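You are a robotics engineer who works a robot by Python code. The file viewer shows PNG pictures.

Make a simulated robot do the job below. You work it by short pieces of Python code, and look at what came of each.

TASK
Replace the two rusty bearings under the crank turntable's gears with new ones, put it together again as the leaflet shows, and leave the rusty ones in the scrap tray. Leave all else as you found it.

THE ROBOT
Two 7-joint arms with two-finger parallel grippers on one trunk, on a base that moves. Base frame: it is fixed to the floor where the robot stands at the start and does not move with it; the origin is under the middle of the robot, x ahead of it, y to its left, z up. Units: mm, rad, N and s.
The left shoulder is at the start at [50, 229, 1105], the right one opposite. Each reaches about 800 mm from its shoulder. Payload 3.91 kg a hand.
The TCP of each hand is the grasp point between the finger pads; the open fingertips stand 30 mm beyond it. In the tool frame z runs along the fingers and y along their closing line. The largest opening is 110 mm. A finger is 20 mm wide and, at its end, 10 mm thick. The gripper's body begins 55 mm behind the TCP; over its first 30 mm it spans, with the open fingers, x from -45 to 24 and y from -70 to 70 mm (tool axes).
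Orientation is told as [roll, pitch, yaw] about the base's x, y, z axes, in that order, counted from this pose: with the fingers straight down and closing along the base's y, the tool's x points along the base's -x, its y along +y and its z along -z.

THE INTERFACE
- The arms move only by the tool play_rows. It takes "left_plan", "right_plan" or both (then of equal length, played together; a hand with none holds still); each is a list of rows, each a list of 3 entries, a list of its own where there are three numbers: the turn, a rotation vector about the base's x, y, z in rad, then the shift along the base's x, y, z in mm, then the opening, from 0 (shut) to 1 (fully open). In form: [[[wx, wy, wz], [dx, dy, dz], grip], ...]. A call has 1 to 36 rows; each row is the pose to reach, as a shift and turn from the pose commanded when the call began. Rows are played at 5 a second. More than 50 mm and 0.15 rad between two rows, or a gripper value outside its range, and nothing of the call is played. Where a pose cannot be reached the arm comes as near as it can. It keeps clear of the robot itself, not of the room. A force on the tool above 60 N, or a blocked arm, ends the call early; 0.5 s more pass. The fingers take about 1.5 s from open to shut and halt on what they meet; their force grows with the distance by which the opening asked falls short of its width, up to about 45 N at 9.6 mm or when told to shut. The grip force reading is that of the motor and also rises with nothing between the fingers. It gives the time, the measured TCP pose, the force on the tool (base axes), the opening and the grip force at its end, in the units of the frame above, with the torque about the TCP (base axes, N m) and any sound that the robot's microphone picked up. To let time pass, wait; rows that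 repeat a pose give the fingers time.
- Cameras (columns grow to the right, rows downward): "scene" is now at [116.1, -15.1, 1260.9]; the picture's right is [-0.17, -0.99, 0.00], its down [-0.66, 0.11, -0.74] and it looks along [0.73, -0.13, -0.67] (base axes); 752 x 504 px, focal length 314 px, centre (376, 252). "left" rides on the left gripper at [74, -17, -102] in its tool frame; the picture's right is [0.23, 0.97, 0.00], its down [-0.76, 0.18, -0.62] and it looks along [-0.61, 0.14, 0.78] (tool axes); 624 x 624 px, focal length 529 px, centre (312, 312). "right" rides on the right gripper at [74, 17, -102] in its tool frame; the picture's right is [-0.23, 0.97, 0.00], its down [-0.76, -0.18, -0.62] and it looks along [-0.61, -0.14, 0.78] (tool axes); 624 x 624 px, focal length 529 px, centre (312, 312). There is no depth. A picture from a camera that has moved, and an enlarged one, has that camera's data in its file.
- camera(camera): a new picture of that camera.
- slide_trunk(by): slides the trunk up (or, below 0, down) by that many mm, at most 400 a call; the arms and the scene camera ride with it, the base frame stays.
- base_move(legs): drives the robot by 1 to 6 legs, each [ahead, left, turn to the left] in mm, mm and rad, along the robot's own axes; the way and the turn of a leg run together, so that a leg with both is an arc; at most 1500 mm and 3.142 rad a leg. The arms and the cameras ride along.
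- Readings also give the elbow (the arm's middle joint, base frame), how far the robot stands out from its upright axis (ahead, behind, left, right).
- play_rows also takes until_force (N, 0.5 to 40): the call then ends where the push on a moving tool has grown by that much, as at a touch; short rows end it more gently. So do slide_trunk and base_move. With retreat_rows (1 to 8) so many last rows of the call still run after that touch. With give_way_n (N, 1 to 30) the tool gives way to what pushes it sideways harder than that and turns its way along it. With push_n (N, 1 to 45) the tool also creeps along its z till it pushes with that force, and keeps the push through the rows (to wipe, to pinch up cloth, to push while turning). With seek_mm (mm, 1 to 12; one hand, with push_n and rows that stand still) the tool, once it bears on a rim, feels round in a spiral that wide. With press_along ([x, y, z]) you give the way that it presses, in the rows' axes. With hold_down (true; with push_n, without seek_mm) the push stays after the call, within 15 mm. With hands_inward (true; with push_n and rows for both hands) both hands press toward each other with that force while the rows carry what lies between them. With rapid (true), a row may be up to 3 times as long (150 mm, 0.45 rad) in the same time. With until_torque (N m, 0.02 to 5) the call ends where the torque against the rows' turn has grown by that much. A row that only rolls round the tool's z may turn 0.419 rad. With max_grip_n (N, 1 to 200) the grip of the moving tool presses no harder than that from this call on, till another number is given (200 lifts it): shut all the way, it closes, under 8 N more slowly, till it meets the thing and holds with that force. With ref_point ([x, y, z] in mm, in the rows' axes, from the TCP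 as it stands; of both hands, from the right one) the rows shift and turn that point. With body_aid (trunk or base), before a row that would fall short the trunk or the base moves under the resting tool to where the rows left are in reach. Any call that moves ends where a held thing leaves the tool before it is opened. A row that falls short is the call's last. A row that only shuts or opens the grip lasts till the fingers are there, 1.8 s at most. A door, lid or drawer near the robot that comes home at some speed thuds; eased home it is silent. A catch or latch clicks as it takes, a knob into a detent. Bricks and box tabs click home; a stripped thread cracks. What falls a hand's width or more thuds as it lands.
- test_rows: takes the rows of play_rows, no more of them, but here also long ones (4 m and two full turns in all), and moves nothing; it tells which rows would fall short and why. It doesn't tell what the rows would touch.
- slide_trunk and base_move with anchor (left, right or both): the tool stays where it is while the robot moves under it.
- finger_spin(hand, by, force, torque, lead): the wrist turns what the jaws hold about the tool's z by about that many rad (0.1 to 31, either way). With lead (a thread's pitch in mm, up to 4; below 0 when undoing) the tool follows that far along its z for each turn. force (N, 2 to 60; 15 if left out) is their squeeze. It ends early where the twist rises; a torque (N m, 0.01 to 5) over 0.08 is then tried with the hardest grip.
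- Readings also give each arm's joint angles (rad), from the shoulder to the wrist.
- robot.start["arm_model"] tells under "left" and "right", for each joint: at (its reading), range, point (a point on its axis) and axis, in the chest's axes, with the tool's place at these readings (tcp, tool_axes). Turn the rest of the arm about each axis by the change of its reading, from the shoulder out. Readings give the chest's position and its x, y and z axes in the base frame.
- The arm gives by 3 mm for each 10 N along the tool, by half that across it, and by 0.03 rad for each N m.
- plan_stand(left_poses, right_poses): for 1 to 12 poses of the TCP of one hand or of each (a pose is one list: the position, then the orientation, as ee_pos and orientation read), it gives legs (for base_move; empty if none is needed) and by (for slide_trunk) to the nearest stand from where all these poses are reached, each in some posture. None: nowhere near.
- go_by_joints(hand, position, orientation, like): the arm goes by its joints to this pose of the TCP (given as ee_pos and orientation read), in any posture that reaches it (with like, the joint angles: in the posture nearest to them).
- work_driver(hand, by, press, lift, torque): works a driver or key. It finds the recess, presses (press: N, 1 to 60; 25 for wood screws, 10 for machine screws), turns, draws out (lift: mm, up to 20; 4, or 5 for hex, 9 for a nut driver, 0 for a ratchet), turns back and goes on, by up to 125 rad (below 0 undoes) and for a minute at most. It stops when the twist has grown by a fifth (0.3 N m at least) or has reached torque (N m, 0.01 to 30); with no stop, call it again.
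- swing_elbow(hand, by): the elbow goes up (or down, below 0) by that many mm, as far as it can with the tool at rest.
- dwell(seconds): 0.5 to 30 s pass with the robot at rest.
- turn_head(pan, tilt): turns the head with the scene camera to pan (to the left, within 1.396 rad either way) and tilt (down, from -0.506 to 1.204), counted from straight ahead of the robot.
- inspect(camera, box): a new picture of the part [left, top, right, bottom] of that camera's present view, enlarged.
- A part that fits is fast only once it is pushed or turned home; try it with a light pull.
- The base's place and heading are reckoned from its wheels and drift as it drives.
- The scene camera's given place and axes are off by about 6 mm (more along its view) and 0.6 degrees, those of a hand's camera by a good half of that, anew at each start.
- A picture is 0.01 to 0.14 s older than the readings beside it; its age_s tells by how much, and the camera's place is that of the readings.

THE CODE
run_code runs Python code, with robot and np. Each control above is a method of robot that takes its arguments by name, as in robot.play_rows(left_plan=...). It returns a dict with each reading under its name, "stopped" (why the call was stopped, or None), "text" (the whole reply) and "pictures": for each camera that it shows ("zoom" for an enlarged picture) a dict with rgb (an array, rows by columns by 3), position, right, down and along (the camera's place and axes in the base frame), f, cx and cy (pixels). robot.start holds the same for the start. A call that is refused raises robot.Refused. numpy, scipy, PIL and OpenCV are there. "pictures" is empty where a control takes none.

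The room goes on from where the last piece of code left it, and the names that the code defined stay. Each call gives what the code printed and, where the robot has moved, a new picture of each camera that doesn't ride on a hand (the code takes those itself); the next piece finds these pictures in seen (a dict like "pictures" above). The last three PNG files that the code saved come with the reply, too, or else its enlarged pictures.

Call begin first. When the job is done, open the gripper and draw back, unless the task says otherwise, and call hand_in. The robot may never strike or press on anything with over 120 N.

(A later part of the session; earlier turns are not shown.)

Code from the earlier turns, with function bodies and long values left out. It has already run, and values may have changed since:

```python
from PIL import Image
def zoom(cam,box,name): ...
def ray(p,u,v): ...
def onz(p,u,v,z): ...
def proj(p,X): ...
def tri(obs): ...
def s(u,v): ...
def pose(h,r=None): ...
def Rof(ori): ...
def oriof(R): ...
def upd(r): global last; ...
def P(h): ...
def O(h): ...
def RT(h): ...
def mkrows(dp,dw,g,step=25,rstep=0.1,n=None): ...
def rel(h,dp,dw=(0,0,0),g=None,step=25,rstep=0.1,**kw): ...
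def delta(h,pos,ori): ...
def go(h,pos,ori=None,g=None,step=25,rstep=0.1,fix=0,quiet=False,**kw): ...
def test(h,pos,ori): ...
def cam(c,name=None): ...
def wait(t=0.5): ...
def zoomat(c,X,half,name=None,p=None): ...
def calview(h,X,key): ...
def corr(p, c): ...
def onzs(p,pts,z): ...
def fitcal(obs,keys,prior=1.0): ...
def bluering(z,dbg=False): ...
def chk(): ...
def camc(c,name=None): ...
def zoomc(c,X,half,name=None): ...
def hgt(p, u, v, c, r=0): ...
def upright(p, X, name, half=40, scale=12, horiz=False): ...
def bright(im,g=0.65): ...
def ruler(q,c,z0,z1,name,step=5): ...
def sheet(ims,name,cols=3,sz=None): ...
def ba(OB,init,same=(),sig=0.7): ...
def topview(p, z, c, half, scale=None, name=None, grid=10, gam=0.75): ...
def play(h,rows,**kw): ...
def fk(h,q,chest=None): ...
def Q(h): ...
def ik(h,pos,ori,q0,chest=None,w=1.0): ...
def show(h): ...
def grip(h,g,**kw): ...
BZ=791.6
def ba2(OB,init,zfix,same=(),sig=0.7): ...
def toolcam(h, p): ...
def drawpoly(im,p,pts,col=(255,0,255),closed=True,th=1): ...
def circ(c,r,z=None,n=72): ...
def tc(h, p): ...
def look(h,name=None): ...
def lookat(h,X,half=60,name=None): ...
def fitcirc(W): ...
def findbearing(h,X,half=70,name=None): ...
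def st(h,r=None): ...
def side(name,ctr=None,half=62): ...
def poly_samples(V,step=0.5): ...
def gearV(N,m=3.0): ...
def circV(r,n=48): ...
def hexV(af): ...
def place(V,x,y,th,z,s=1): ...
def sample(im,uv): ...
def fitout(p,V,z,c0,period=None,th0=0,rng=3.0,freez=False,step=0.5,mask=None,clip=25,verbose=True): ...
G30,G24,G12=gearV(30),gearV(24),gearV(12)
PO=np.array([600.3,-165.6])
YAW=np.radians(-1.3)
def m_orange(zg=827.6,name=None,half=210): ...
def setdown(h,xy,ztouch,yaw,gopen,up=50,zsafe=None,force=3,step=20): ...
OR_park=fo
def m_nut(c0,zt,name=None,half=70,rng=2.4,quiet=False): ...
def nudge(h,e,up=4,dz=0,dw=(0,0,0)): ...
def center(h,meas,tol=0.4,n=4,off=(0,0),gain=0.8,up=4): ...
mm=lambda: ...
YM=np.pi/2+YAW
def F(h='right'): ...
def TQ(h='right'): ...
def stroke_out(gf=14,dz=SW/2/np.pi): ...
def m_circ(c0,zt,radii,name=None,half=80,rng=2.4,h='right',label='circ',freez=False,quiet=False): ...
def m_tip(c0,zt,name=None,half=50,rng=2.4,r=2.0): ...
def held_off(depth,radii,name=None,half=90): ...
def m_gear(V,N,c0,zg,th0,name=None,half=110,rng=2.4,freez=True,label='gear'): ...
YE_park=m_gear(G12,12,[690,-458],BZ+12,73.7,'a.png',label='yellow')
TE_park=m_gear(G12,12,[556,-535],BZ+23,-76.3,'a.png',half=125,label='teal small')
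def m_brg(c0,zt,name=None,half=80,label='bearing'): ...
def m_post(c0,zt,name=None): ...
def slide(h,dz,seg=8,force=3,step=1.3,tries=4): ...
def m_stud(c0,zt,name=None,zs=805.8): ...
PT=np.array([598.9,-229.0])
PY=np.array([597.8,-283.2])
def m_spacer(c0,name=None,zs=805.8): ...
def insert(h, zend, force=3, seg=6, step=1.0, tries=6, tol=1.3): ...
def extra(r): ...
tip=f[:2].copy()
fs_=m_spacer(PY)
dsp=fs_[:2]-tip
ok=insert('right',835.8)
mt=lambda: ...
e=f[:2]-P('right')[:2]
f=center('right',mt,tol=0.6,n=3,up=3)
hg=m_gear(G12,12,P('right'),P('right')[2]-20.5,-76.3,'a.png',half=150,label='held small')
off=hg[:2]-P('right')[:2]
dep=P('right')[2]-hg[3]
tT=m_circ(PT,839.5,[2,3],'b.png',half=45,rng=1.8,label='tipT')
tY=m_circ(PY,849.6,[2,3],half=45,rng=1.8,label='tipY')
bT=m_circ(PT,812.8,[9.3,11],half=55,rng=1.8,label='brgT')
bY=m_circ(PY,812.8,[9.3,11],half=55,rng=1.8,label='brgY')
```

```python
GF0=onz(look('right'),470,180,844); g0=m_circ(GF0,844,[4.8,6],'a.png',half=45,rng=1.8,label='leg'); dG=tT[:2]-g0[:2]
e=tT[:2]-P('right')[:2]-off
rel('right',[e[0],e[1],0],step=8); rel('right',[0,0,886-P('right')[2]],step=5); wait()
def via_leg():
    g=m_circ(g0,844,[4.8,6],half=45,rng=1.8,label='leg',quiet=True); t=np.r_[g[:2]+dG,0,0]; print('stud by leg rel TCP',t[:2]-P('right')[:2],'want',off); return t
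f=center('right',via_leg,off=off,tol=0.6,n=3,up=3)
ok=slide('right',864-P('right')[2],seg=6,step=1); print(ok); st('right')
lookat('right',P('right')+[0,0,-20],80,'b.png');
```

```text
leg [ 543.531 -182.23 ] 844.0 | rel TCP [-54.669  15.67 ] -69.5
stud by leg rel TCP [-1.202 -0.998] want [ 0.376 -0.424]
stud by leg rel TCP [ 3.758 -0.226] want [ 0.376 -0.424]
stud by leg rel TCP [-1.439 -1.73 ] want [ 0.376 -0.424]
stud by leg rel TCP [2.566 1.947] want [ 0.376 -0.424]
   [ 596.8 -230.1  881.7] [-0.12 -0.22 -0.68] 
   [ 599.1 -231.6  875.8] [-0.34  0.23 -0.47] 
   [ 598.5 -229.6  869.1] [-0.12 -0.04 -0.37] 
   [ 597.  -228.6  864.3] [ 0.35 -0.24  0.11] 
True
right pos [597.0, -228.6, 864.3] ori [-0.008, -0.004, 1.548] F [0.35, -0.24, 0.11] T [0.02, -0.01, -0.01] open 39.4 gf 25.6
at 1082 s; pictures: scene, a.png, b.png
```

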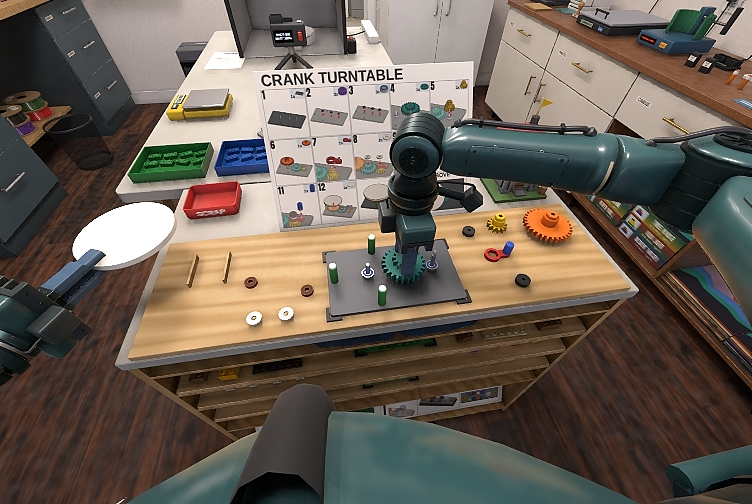

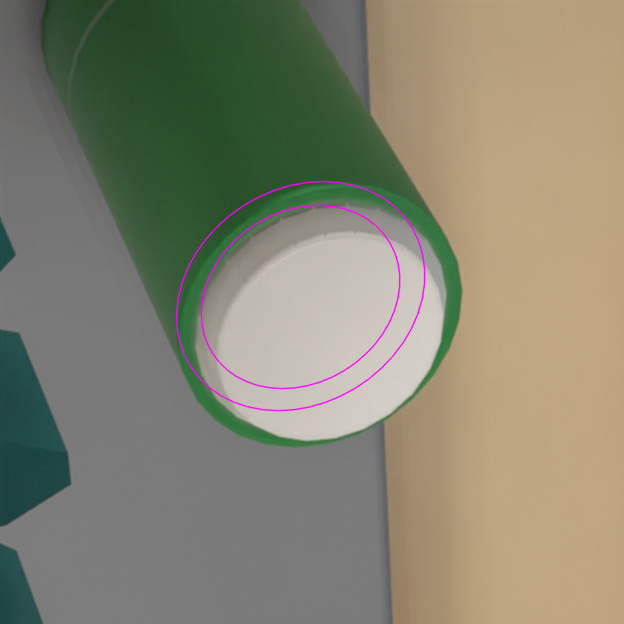

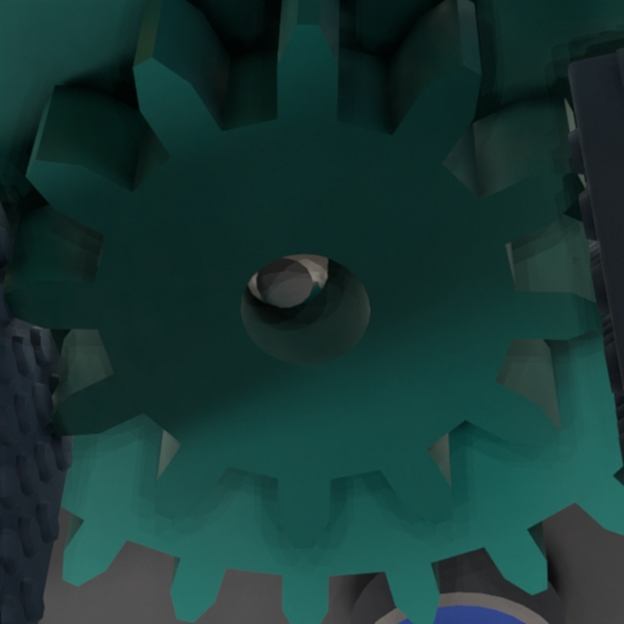

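```python
z=lookat('right',P('right')+[0,0,-20],80)
t=onz(z,287,282,839.5); c=onz(z,305.5,309,P('right')[2]-dep); print(t,c,t-c)
e=(t-c)[:2]; rel('right',[e[0]*0.9,e[1]*0.7,0]); wait(); st('right')
ok=insert('right',826.3+dep); print(ok); st('right')
lookat('right',P('right')+[0,0,-20],120,'b.png');
```

```text
[ 599.045 -228.552  839.5  ] [ 597.378 -229.146  844.601] [ 1.667  0.594 -5.101]
right pos [597.6, -228.8, 865.3] ori [-0.01, -0.002, 1.547] F [0.1, 0.01, -0.55] T [0.04, 0.0, 0.0] open 39.4 gf 26.0
   > stopped in row 6 (right hand): touch
   [ 599.4 -229.5  856.8] [-0.9 -1.1 -0.9] [-1.92  0.53 -0.11] touch
   [ 599.2 -229.6  850.9] [-1.3 -0.2  0.1] [-0.8  -0.27 -0.28] 
   > stopped in row 7 (right hand): touch
   [ 599.  -228.6  847.4] [-0.5 -1.   1. ] [ 0.07 -0.18  0.63] touch
   > stopped in row 4 (right hand): touch
   [ 599.  -229.5  847.3] [ 0.1  0.5 -0.1] [-0.27 -0.23  0.84] touch
   > stopped in row 4 (right hand): touch
   [ 599.  -229.4  847.3] [ 0.  -0.1  0.5] [ 0.02 -0.11  0.47] touch
   > stopped in row 3 (right hand): touch
   [ 598.1 -230.3  846.7] [0.  0.3 1.1] [ 0.18 -0.29  0.27] touch
True
right pos [598.1, -230.3, 846.7] ori [-0.004, -0.004, 1.549] F [0.18, -0.29, 0.27] T [-0.03, 0.0, -0.03] open 39.4 gf 26.1
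at 1095 s; pictures: scene, b.png
```

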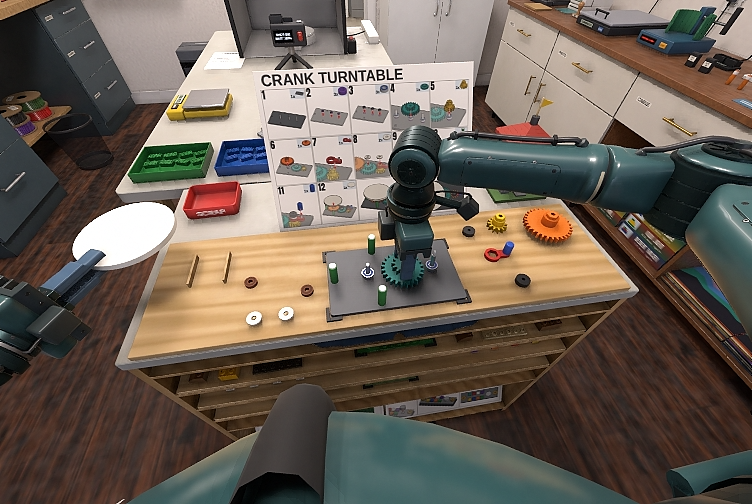

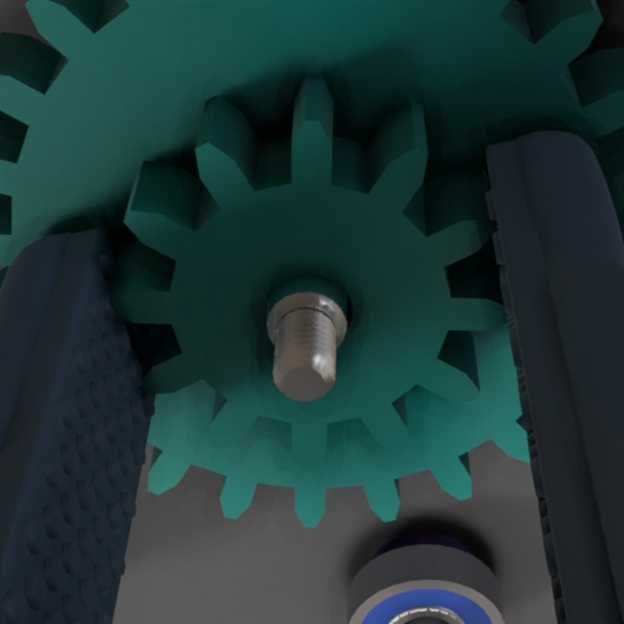

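```python
grip('right',54/110); wait(); rel('right',[0,0,46.5],step=8); wait()
ft=m_gear(G24,24,PT,815.5,-91.3,half=150,label='teal'); fs=m_gear(G12,12,PT,827,-76.3,'a.png',label='teal small'); m_tip(PT,839)
rel('right',[0,0,15],step=8)
go('right',[*YE_park[:2],905],[0,0,YM],g=38/110,step=18,quiet=True)
go('right',[*YE_park[:2],868],[0,0,YM],step=10,quiet=True); wait()
my=lambda:m_gear(G12,12,YE_park,803,73.7,'b.png',half=125,label='yellow')
f=my(); e=f[:2]-P('right')[:2]
rel('right',[e[0],e[1],835.5-P('right')[2]],step=4,until_force=2.5); wait(); st('right')
f=center('right',my,tol=0.6,n=3,up=3)
```

```text
teal [ 599.602 -228.948] th -91.18 z 815.52 | rel TCP [-0.698 -0.748] -76.98
teal small [ 599.65  -228.826] th -76.18 z 826.25 | rel TCP [-0.65  -0.626] -66.25
stud tip [ 599.918 -228.797] 839.0 | rel TCP [-0.382 -0.597] -53.5
yellow [ 690.157 -457.012] th 73.65 z 803.7 | rel TCP [-0.743 -1.212] -63.1
right pos [690.3, -455.6, 837.7] ori [0.0, 0.003, 1.549] F [0.3, 0.33, 0.13] T [0.0, -0.01, -0.02] open 38.2 gf 0.0
yellow [ 690.685 -456.626] th 73.68 z 803.62 | rel TCP [ 0.385 -1.026] -34.08
yellow [ 691.55  -457.398] th 73.68 z 803.49 | rel TCP [ 0.05  -0.198] -33.61
at 1108 s; pictures: scene, a.png, b.png
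```

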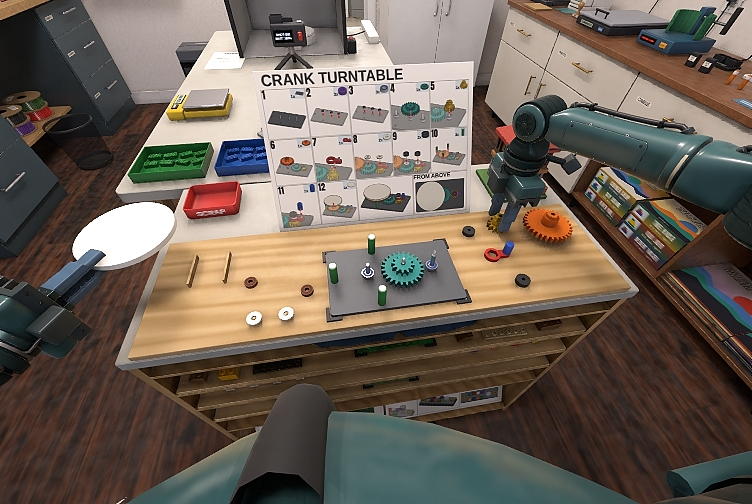

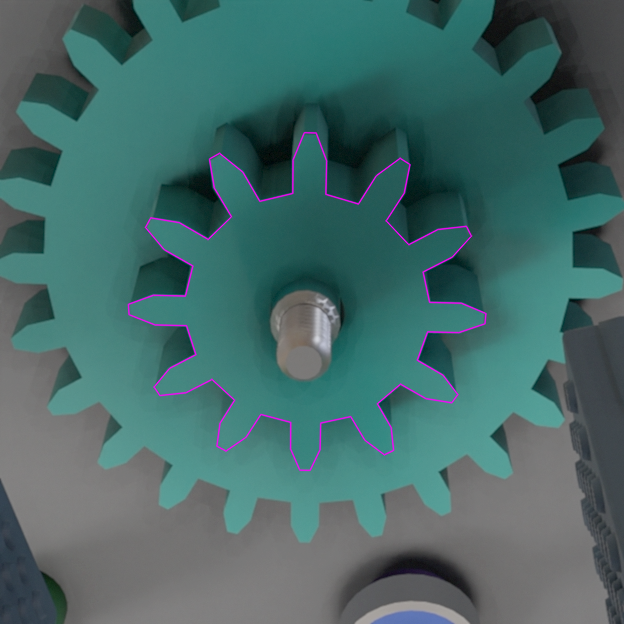

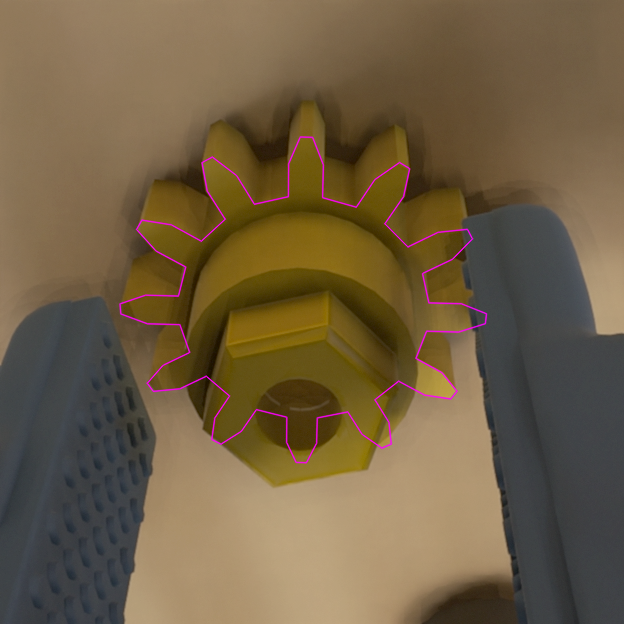

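```python
grip('right',0.0,max_grip_n=28); wait(); st('right')
rel('right',[0,0,15],step=4); rel('right',[0,0,65],step=12)
go('right',[PY[0],PY[1]+18,912],[0,0,YM],step=18,quiet=True); wait()
hg=m_gear(G12,12,P('right'),P('right')[2]-33.6,73.7,'a.png',half=130,label='held yellow'); off=hg[:2]-P('right')[:2]; dep=P('right')[2]-hg[3]
tY=m_circ(PY,849.6,[2,3],'b.png',half=45,rng=1.8,label='tipY'); bY=m_circ(PY,812.8,[9.3,11],half=55,rng=1.8,label='brgY')
e=tY[:2]-P('right')[:2]-off; assert np.linalg.norm(tY[:2]-bY[:2])<1.2
rel('right',[e[0],e[1],0],step=8); rel('right',[0,0,899-P('right')[2]],step=5); wait()
b2=m_circ(PY,812.8,[11,9.3],'c.png',half=55,rng=1.8,label='brgY'); print('want',off)
```

```text
right pos [691.6, -457.1, 837.2] ori [0.0, 0.005, 1.549] F [-0.25, -0.2, 0.56] T [0.0, 0.02, -0.03] open 23.9 gf 25.9
held yellow [ 596.769 -267.906] th 73.7 z 877.6 | rel TCP [ 0.069 -0.306] -33.0
tipY [ 598.476 -284.019] 849.6 | rel TCP [  1.776 -16.419] -61.0
brgY [ 598.469 -283.867] 812.8 | rel TCP [  1.769 -16.267] -97.8
brgY [ 599.306 -282.145] 812.8 | rel TCP [1.206 0.555] -85.3
want [ 0.069 -0.306]
at 1118 s; pictures: scene, a.png, b.png, c.png
```

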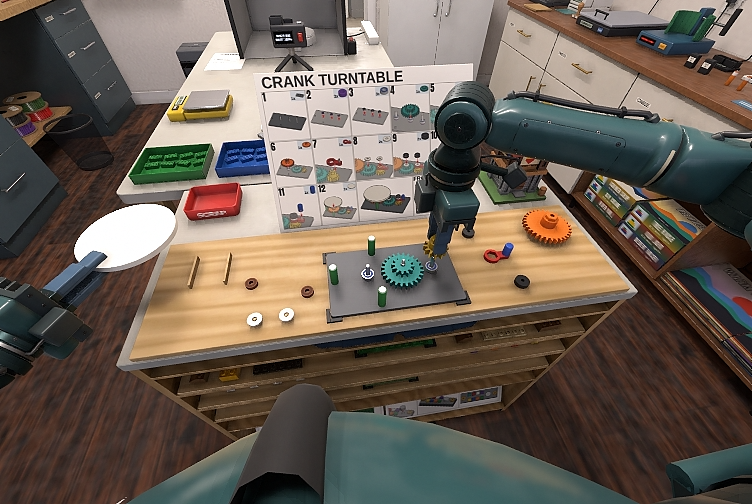

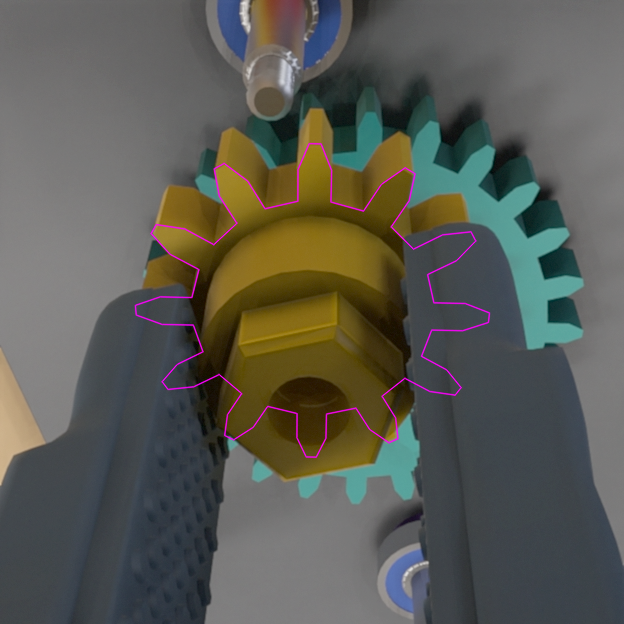

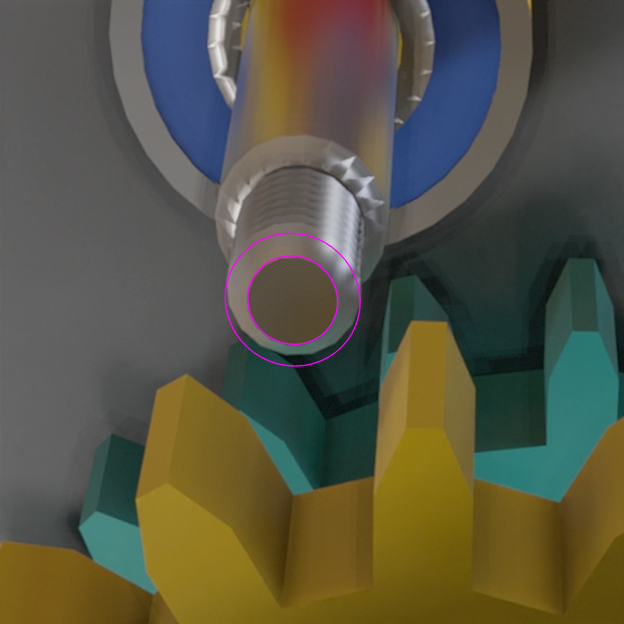

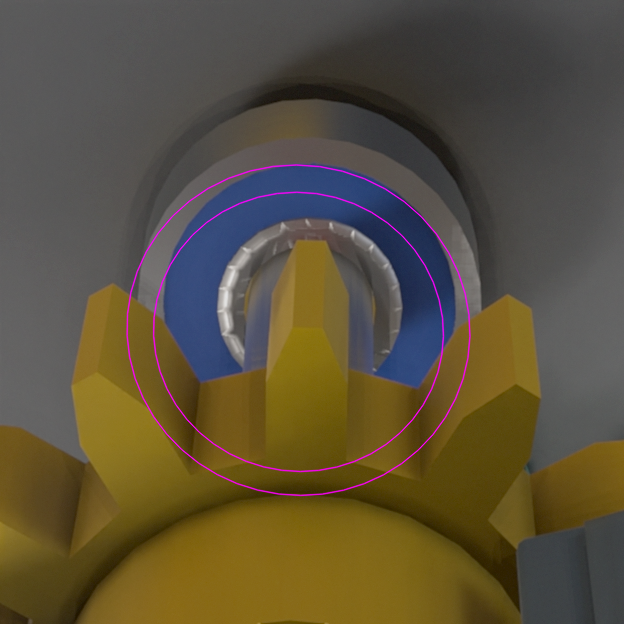

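```python
_ps=poly_samples
def poly_samples(V,step=0.5):
    if isinstance(V,MultiV):
        a=[_ps(v,step) for v in V.parts]; return np.vstack([x[0] for x in a]),np.vstack([x[1] for x in a])
    return _ps(V,step)
class MultiV(np.ndarray):
    def __new__(cls,parts):
        o=np.vstack(parts).view(cls); o.parts=parts; return o
    def __array_finalize__(self,obj): self.parts=getattr(obj,'parts',None)
def m_circ(c0,zt,radii,name=None,half=80,rng=2.4,h='right',label='circ',freez=False,quiet=False):
    z=lookat(h,[*c0[:2],zt],half)
    f=fitout(z,MultiV([circV(r_) for r_ in radii]),zt,c0,rng=rng,step=0.4,verbose=False,freez=freez)
    if name:
        im=bright(z['rgb']).copy()
        for r_ in radii: drawpoly(im,z,place(circV(r_),*f))
        Image.fromarray(im).save(name)
    if not quiet: print(label,f[:2],round(f[3],2),'| rel TCP',f[:2]-P(h)[:2],round(f[3]-P(h)[2],2))
    return f
def m_tip(c0,zt,name=None,half=45,rng=1.8): return m_circ(c0,zt,[2.0],name,half,rng,label='stud tip')
BR=[11,9.3,5.9]
f=center('right',lambda:m_circ(PY,812.8,BR,'a.png',half=55,label='brgY'),off=off,tol=0.6,n=3,up=3)
ok=slide('right',868-P('right')[2],seg=7,step=1); print(ok); st('right')
lookat('right',P('right')+[0,0,-14],80,'b.png');
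```

```text
brgY [ 598.169 -283.629] 812.8 | rel TCP [ 0.069 -0.929] -85.3
brgY [ 599.311 -285.21 ] 812.8 | rel TCP [ 1.011 -0.91 ] -86.6
brgY [ 599.633 -283.69 ] 812.8 | rel TCP [-0.767 -0.19 ] -85.7
brgY [ 598.642 -284.053] 812.8 | rel TCP [ 0.242 -0.353] -86.1
   [ 598.5 -284.9  894. ] [-0.23 -0.11  0.07] 
   [ 597.4 -283.3  885.3] [ 0.23  0.02 -0.25] 
   [ 600.3 -283.5  879.1] [-0.15 -0.07  0.  ] 
   > stopped in row 6 (right hand): touch
   [ 598.6 -283.5  875.4] [-0.69 -0.31 -0.45] touch
   [ 598.7 -282.9  868.3] [-0.61 -2.12  0.34] 
True
right pos [598.7, -282.9, 868.3] ori [0.008, -0.001, 1.546] F [-0.61, -2.12, 0.34] T [-0.09, 0.02, 0.0] open 23.9 gf 26.0
at 1134 s; pictures: scene, a.png, b.png
```

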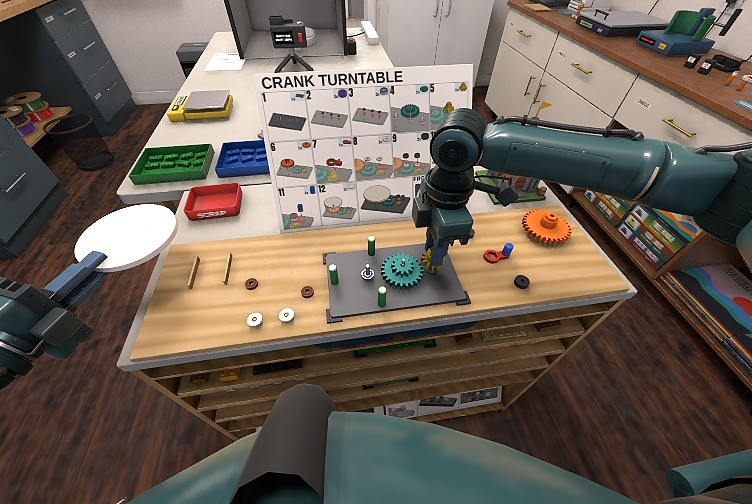

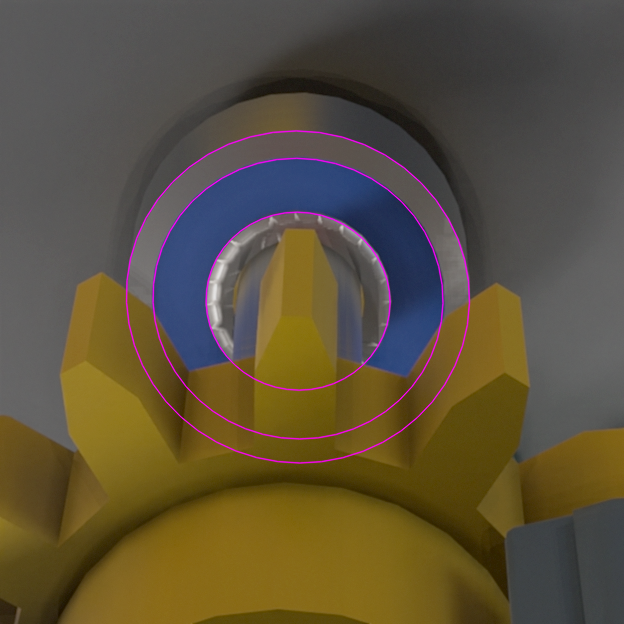

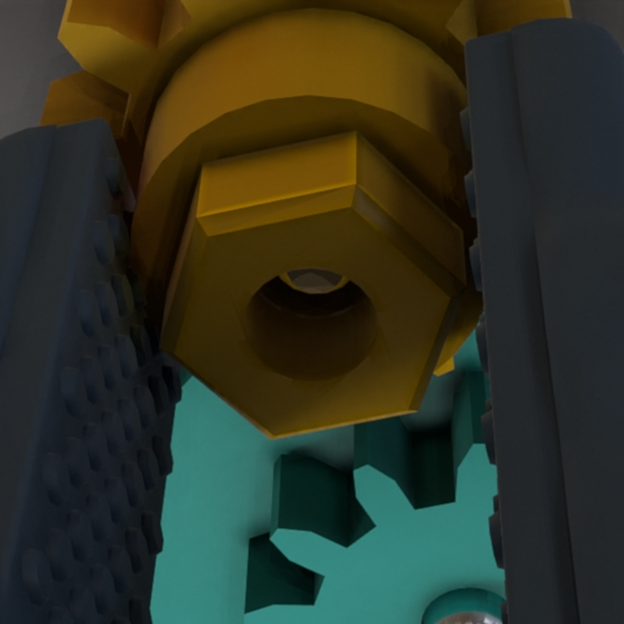

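```python
ok=insert('right',815.5+dep); print(ok); st('right')
lookat('right',P('right')+[0,0,-20],120,'b.png'); zoom('scene',[385,240,465,294],'a.png');
```

```text
[ 599.6 -283.8  863. ] [-0.6 -1.3 -0.9] [-0.53 -0.07 -0.16] 
   [ 598.4 -282.6  856.7] [-1.  -1.  -0.3] [-0.41 -0.16  0.01] 
   [ 598.9 -283.4  850.6] [-0.3 -0.2 -0.5] [-0.49  0.07 -0.18] 
   > stopped in row 6 (right hand): touch
   [ 598.5 -283.5  848.7] [-0.3 -0.1  0.6] [-1.58  0.12  0.64] touch
True
right pos [598.5, -283.5, 848.7] ori [0.006, -0.003, 1.548] F [-1.58, 0.12, 0.64] T [-0.02, 0.02, -0.02] open 23.9 gf 25.9
at 1143 s; pictures: scene, b.png, a.png
```

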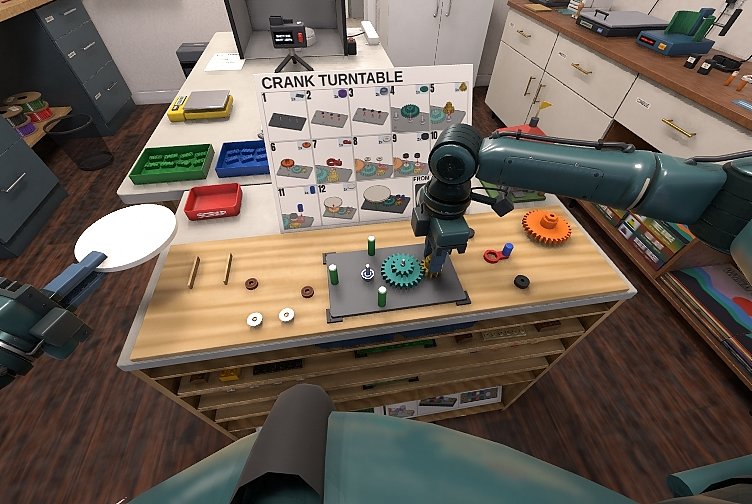

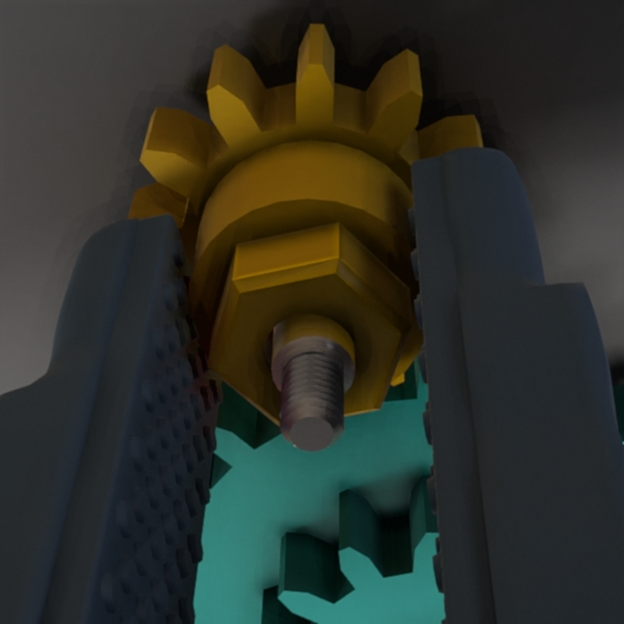

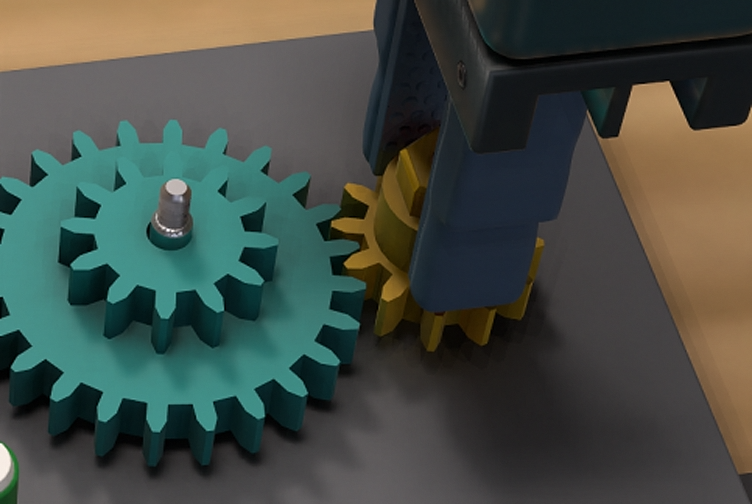

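```python
grip('right',38/110); wait(); rel('right',[0,0,45],step=8); wait()
fy=m_gear(G12,12,PY,815.5,73.7,'a.png',label='yellow'); ft=m_gear(G24,24,PT,815.5,-91.3,half=150,label='teal'); m_tip(PY,849.6)
go('right',[600,-175,895],[0,0,YM],g=48/110,step=15,quiet=True); wait()
bO=m_circ(PO,812.8,BR,half=55,label='brgO'); Oa=lookat('right',[*PO,825],60)
go('right',[600,-170,895],[0,0,YAW],step=15,quiet=True); wait()
bO2=m_circ(PO,812.8,BR,half=55,label='brgO'); Ob=lookat('right',[*PO,825],60); fs=m_gear(G12,12,PT,827,-76.3,label='teal small'); tT=m_tip(PT,839.5)
sheet([bright(Oa['rgb']),bright(Ob['rgb'])],'b.png',2)
go('right',[620,-300,915],[0,0,YAW],step=18,quiet=True)
go('right',[*OR_park[:2],905],[0,0,YAW],step=18,quiet=True); wait()
f=m_orange(BZ+23.5,'c.png')
```

```text
yellow [ 598.435 -284.043] th 73.72 z 816.94 | rel TCP [0.135 0.357] -78.46
teal [ 599.18  -229.318] th -91.24 z 816.94 | rel TCP [ 0.88  55.082] -78.46
stud tip [ 598.504 -283.2  ] 849.6 | rel TCP [0.204 1.2  ] -45.8
brgO [ 600.252 -165.695] 812.8 | rel TCP [1.852 8.005] -81.1
brgO [ 599.203 -166.474] 812.8 | rel TCP [-1.797  3.426] -80.7
teal small [ 598.051 -230.039] th -76.15 z 825.72 | rel TCP [ -2.949 -60.139] -67.78
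stud tip [ 598.03  -230.274] 839.5 | rel TCP [ -2.97  -60.374] -54.0
orange [ 663.077 -554.392] th -91.23 z 815.09 | rel TCP [-0.223 -2.192] -88.21
at 1158 s; pictures: scene, a.png, b.png, c.png
```

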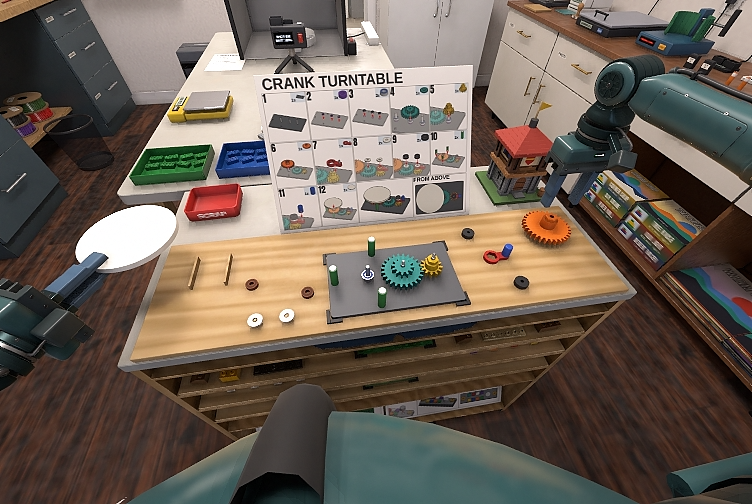

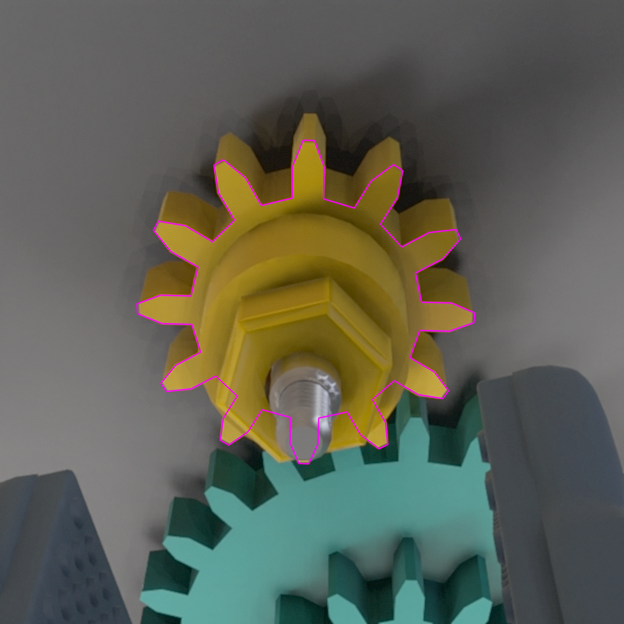

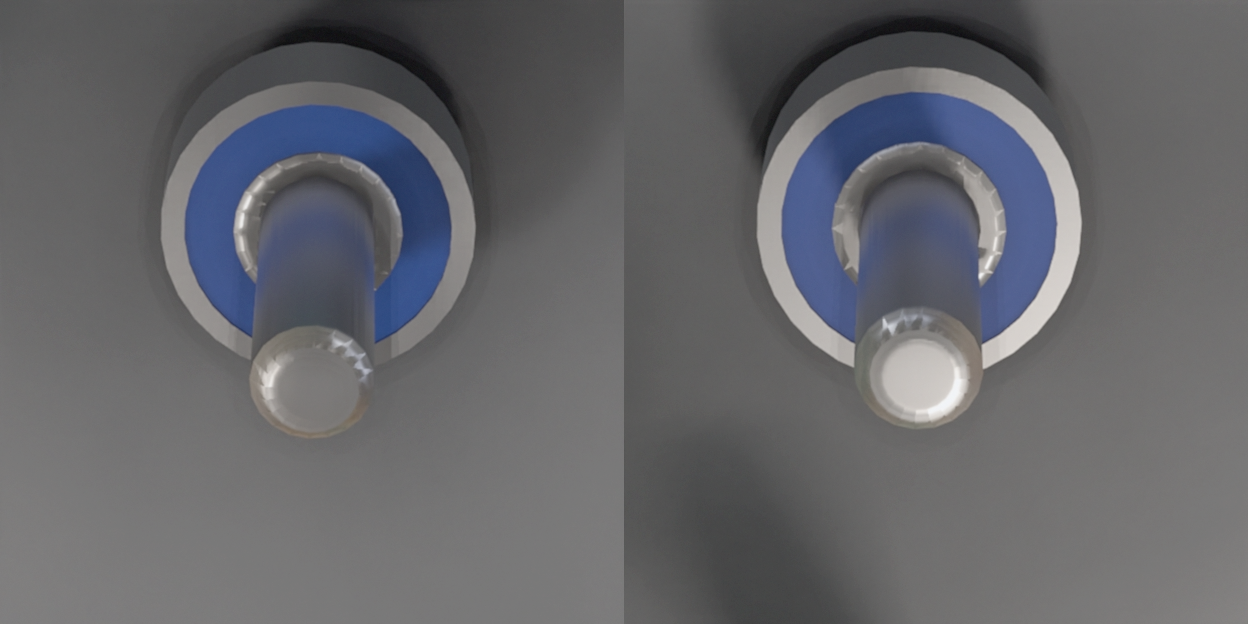

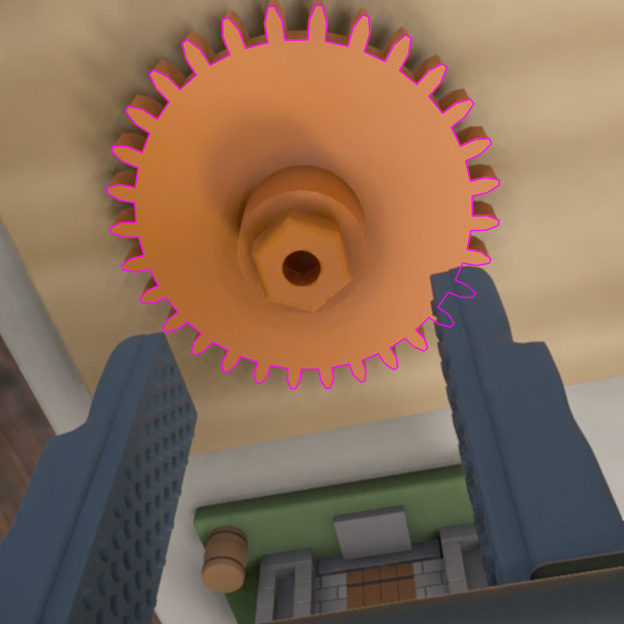

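```python
print('post top z',hgt(Oa,312,386,bO),hgt(Ob,919-624,377,bO2))
dOT=bO2[:2]-(tT[:2]+fs[:2])/2; print(dOT)
e=f[:2]-P('right')[:2]
rel('right',[e[0],e[1],848.5-P('right')[2]],step=5,until_force=2.5); wait(); st('right')
f=center('right',lambda:m_orange(BZ+23.5),tol=0.6,n=3,up=3)
grip('right',0.0,max_grip_n=30); wait(); st('right')
rel('right',[0,0,15],step=4); rel('right',[0,0,65],step=12)
go('right',[600,-165.5,928],[0,0,YAW],step=18,quiet=True)
go('right',[600,-165.5,910],[0,0,YAW],step=6,quiet=True); wait()
z=lookat('right',P('right')+[0,0,-33.5],210); hg=fitout(z,G30,P('right')[2]-33.5,P('right')[:2],np.radians(12),np.radians(-91.2),rng=2.4,freez=True)
off=hg[:2]-P('right')[:2]; dep=P('right')[2]-hg[3]; print(off,dep)
def via_teal(name=None):
    t=m_circ(PT,839.5,[2.0],name,45,1.8,quiet=True); o=np.r_[t[:2]+dOT,0,0]; print('post rel TCP',o[:2]-P('right')[:2],'want',off); return o
via_teal('a.png'); fs=m_gear(G12,12,PT,827,-76.3,'b.png',label='teal small',half=80); look('right','c.png');
```

```text
post top z 835.3791053753715 836.1746291442196
[ 1.162 63.683]
right pos [666.0, -555.7, 848.9] ori [-0.002, -0.004, -0.016] F [-0.12, -0.08, 0.66] T [-0.03, 0.0, 0.0] open 47.7 gf 0.1
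orange [ 664.503 -553.57 ] th -91.15 z 814.93 | rel TCP [-1.497  2.13 ] -33.97
orange [ 663.436 -553.804] th -91.16 z 814.68 | rel TCP [-0.364 -0.104] -34.12
right pos [663.9, -553.6, 848.9] ori [-0.002, -0.004, -0.016] F [-0.04, 0.0, -0.1] T [-0.01, -0.01, -0.03] open 29.1 gf 24.8
fit [ 599.96  -164.256] th deg -91.75 z 875.41 score 0.691
[-0.64  -0.156] 34.29242968895221
post rel TCP [ 0.379 -2.459] want [-0.64  -0.156]
teal small [ 599.211 -229.059] th -76.45 z 827.57 | rel TCP [ -1.389 -64.959] -82.13
at 1174 s; pictures: scene, a.png, b.png, c.png
```

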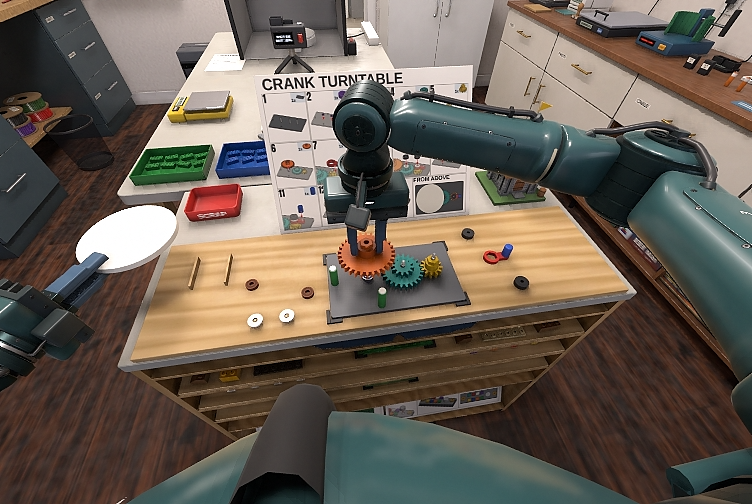

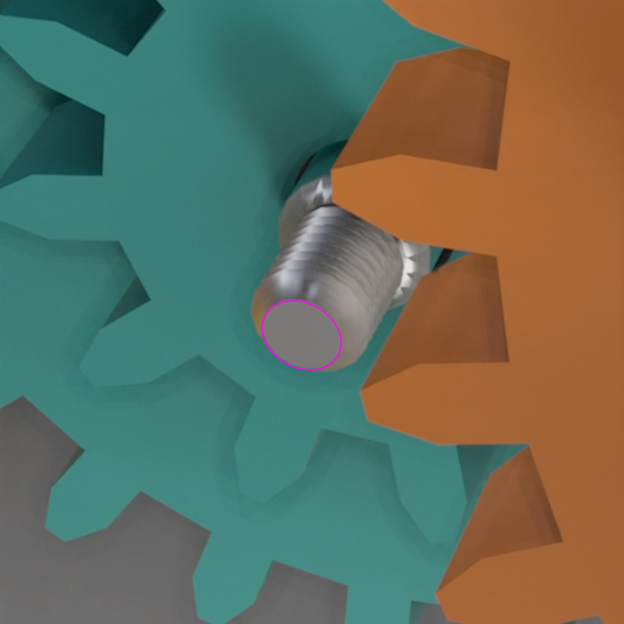

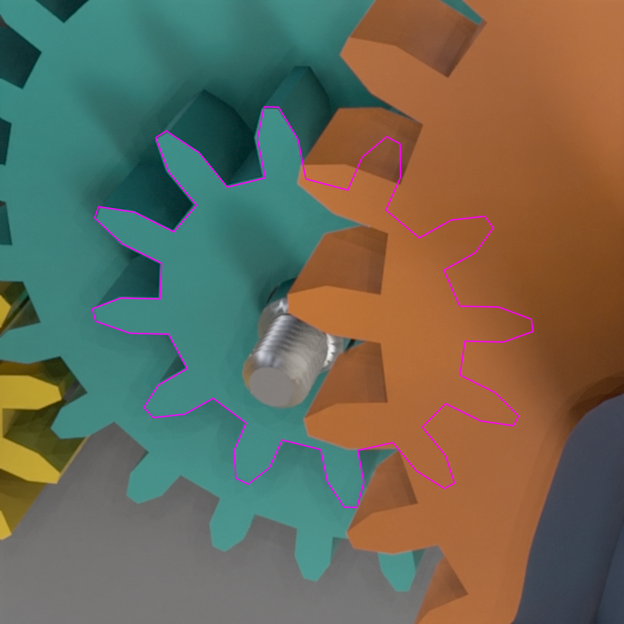

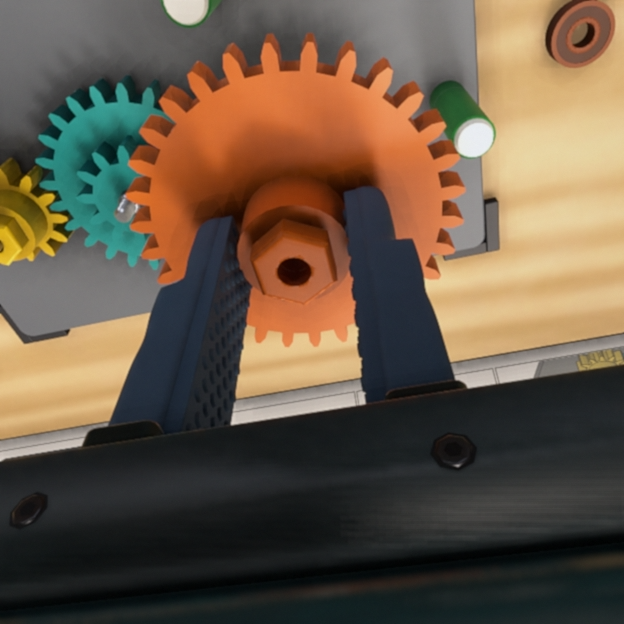

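```python
rel('right',[0.5,-1.3,890-P('right')[2]],[0,0,np.radians(0.45)],step=4,until_force=2.5); wait(); st('right')
def via_teal2():
    t=m_gear(G12,12,PT,827,-76.3,label='teal small',half=85); tt=m_circ(PT,t[3]+13.3,[2.0],None,45,1.8,quiet=True)
    o=np.r_[(t[:2]+tt[:2])/2+dOT,0,0]; print('  post rel TCP',o[:2]-P('right')[:2],'want',off,'tip-gear',tt[:2]-t[:2]); return o
f=center('right',via_teal2,off=off,tol=0.5,n=3,up=3)
ok=slide('right',877-P('right')[2],seg=5,step=0.8); print(ok); st('right')
look('right','a.png');
```

```text
right pos [601.5, -165.2, 891.4] ori [0.003, 0.004, -0.026] F [0.11, -0.13, -0.85] T [-0.03, 0.03, -0.01] open 29.1 gf 26.0
teal small [ 599.325 -229.207] th -76.26 z 827.13 | rel TCP [ -2.175 -64.007] -64.27
  post rel TCP [-0.95  -0.549] want [-0.64  -0.156] tip-gear [ 0.125 -0.45 ]
teal small [ 598.788 -229.982] th -76.24 z 826.18 | rel TCP [ -1.712 -64.482] -63.52
  post rel TCP [-0.473 -1.025] want [-0.64  -0.156] tip-gear [ 0.153 -0.451]
teal small [ 598.503 -229.899] th -76.23 z 825.99 | rel TCP [ -1.797 -62.899] -63.21
  post rel TCP [-0.572  0.556] want [-0.64  -0.156] tip-gear [ 0.127 -0.455]
teal small [ 599.95  -229.946] th -76.29 z 827.14 | rel TCP [ -2.65  -62.946] -63.06
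  post rel TCP [-1.434  0.52 ] want [-0.64  -0.156] tip-gear [ 0.108 -0.432]
   [ 600.3 -168.2  883.8] [ 0.04 -0.18 -0.79] 
   [ 600.9 -166.9  881.3] [ 0.04 -0.02 -0.14] 
   [ 601.5 -165.5  875.5] [ 0.19  0.15 -0.66] 
True
right pos [601.5, -165.5, 875.5] ori [0.003, 0.004, -0.026] F [0.19, 0.15, -0.66] T [0.0, 0.0, 0.03] open 29.1 gf 25.7
at 1187 s; pictures: scene, a.png
```

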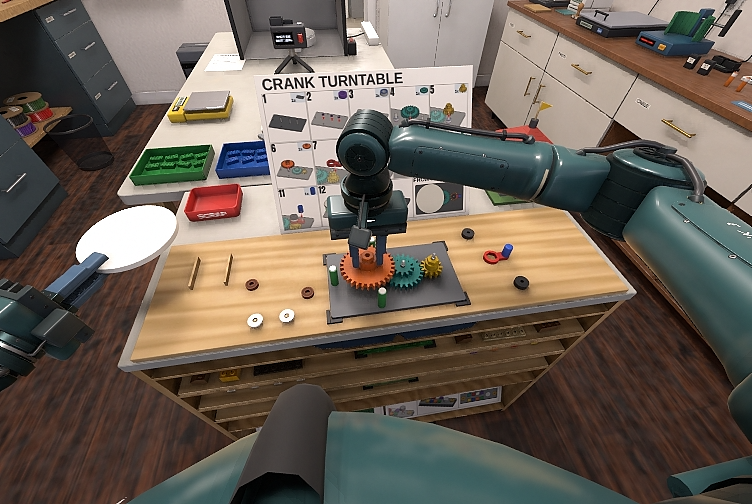

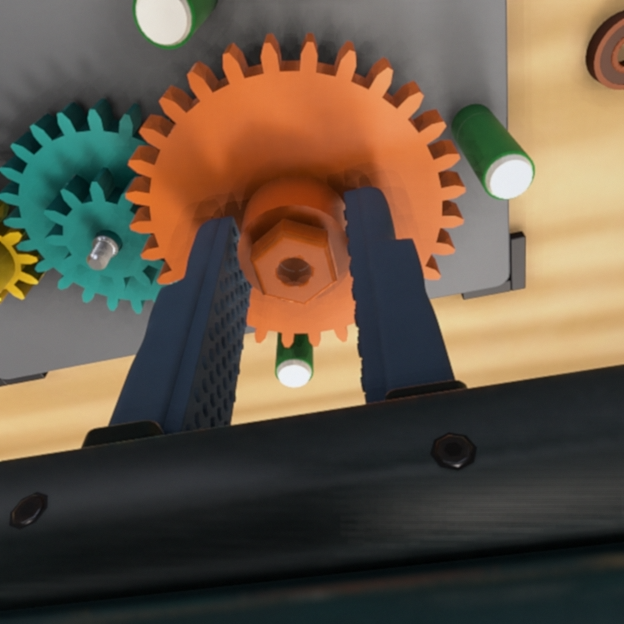

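```python
o=via_teal2(); e=np.clip(o[:2]-P('right')[:2]-off,-0.8,0.8)*0.7; rel('right',[e[0],e[1],0]); wait()
ok=insert('right',827.2+dep,seg=5,step=0.8); print(ok); st('right')
f=m_orange(name='a.png'); t=m_gear(G12,12,PT,827,-76.3,label='teal small',half=100)
```

```text
teal small [ 599.436 -229.404] th -76.32 z 825.33 | rel TCP [ -2.064 -63.904] -50.17
  post rel TCP [-0.872 -0.445] want [-0.64  -0.156] tip-gear [ 0.061 -0.448]
   [ 600.4 -166.2  870.7] [ 0.3  2.5 -0.2] [ 0.4   2.54 -0.03] 
   [ 600.6 -165.2  865.8] [ 0.5  1.3 -0.8] [ 0.68  0.23 -0.51] 
   [ 601.6 -165.4  863.5] [-0.5  0.5 -1.2] [-0.05  0.03 -0.47] 
   > stopped in row 3 (right hand): touch
   [ 601.5 -166.7  860.7] [-1.3 -0.7  0.2] [-1.02 -0.62 -0.03] touch
True
right pos [601.5, -166.7, 860.7] ori [-0.001, 0.005, -0.017] F [-1.02, -0.62, -0.03] T [-0.03, 0.02, -0.02] open 29.1 gf 25.5
orange [ 600.826 -167.023] th -91.2 z 826.5 | rel TCP [-0.674 -0.323] -34.2
teal small [ 599.14  -230.599] th -76.27 z 825.69 | rel TCP [ -2.36  -63.899] -35.01
at 1196 s; pictures: scene, a.png
```

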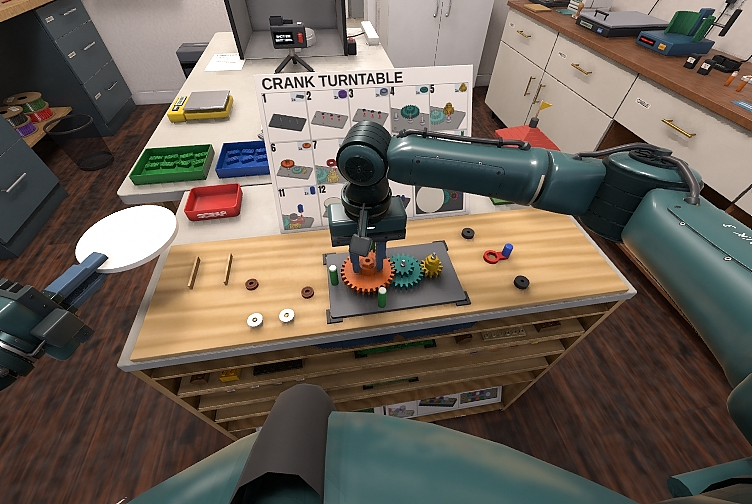

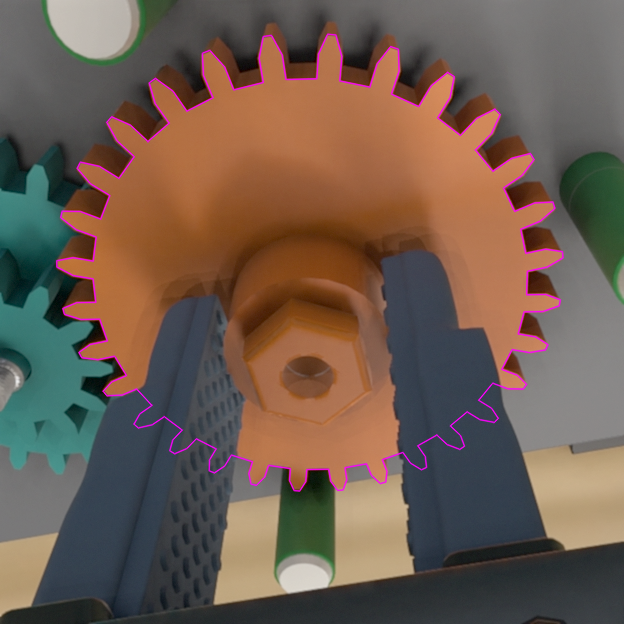

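```python
grip('right',48/110); wait(); rel('right',[0,0,45],step=8); wait()
f=m_orange(); 
go('right',[600,-240,910],[0,0,0.8],g=44/110,step=18,quiet=True)
go('right',[*PY,890],[0,0,YM],step=15,quiet=True); wait()
fy=m_gear(G12,12,PY,815.5,73.7,label='yellow'); HX=lookat('right',[*PY,835],55)
go('right',[610,-380,905],[0,0,YM],step=18,quiet=True)
go('right',[614,-413,855],[0,0,YM],step=12,quiet=True); wait()
CRp=lookat('right',[614,-414,BZ+8],75)
topview(HX,fy[3]+19,fy[:2],16,name='a.png',grid=5); topview(CRp,BZ+8,[614,-414],20,name='b.png',grid=5);
```

```text
orange [ 600.479 -165.733] th -91.2 z 827.16 | rel TCP [-0.721 -0.633] -77.74
yellow [ 599.773 -283.516] th 73.84 z 818.22 | rel TCP [ 2.973 -1.216] -71.48
at 1208 s; pictures: scene, a.png, b.png
```

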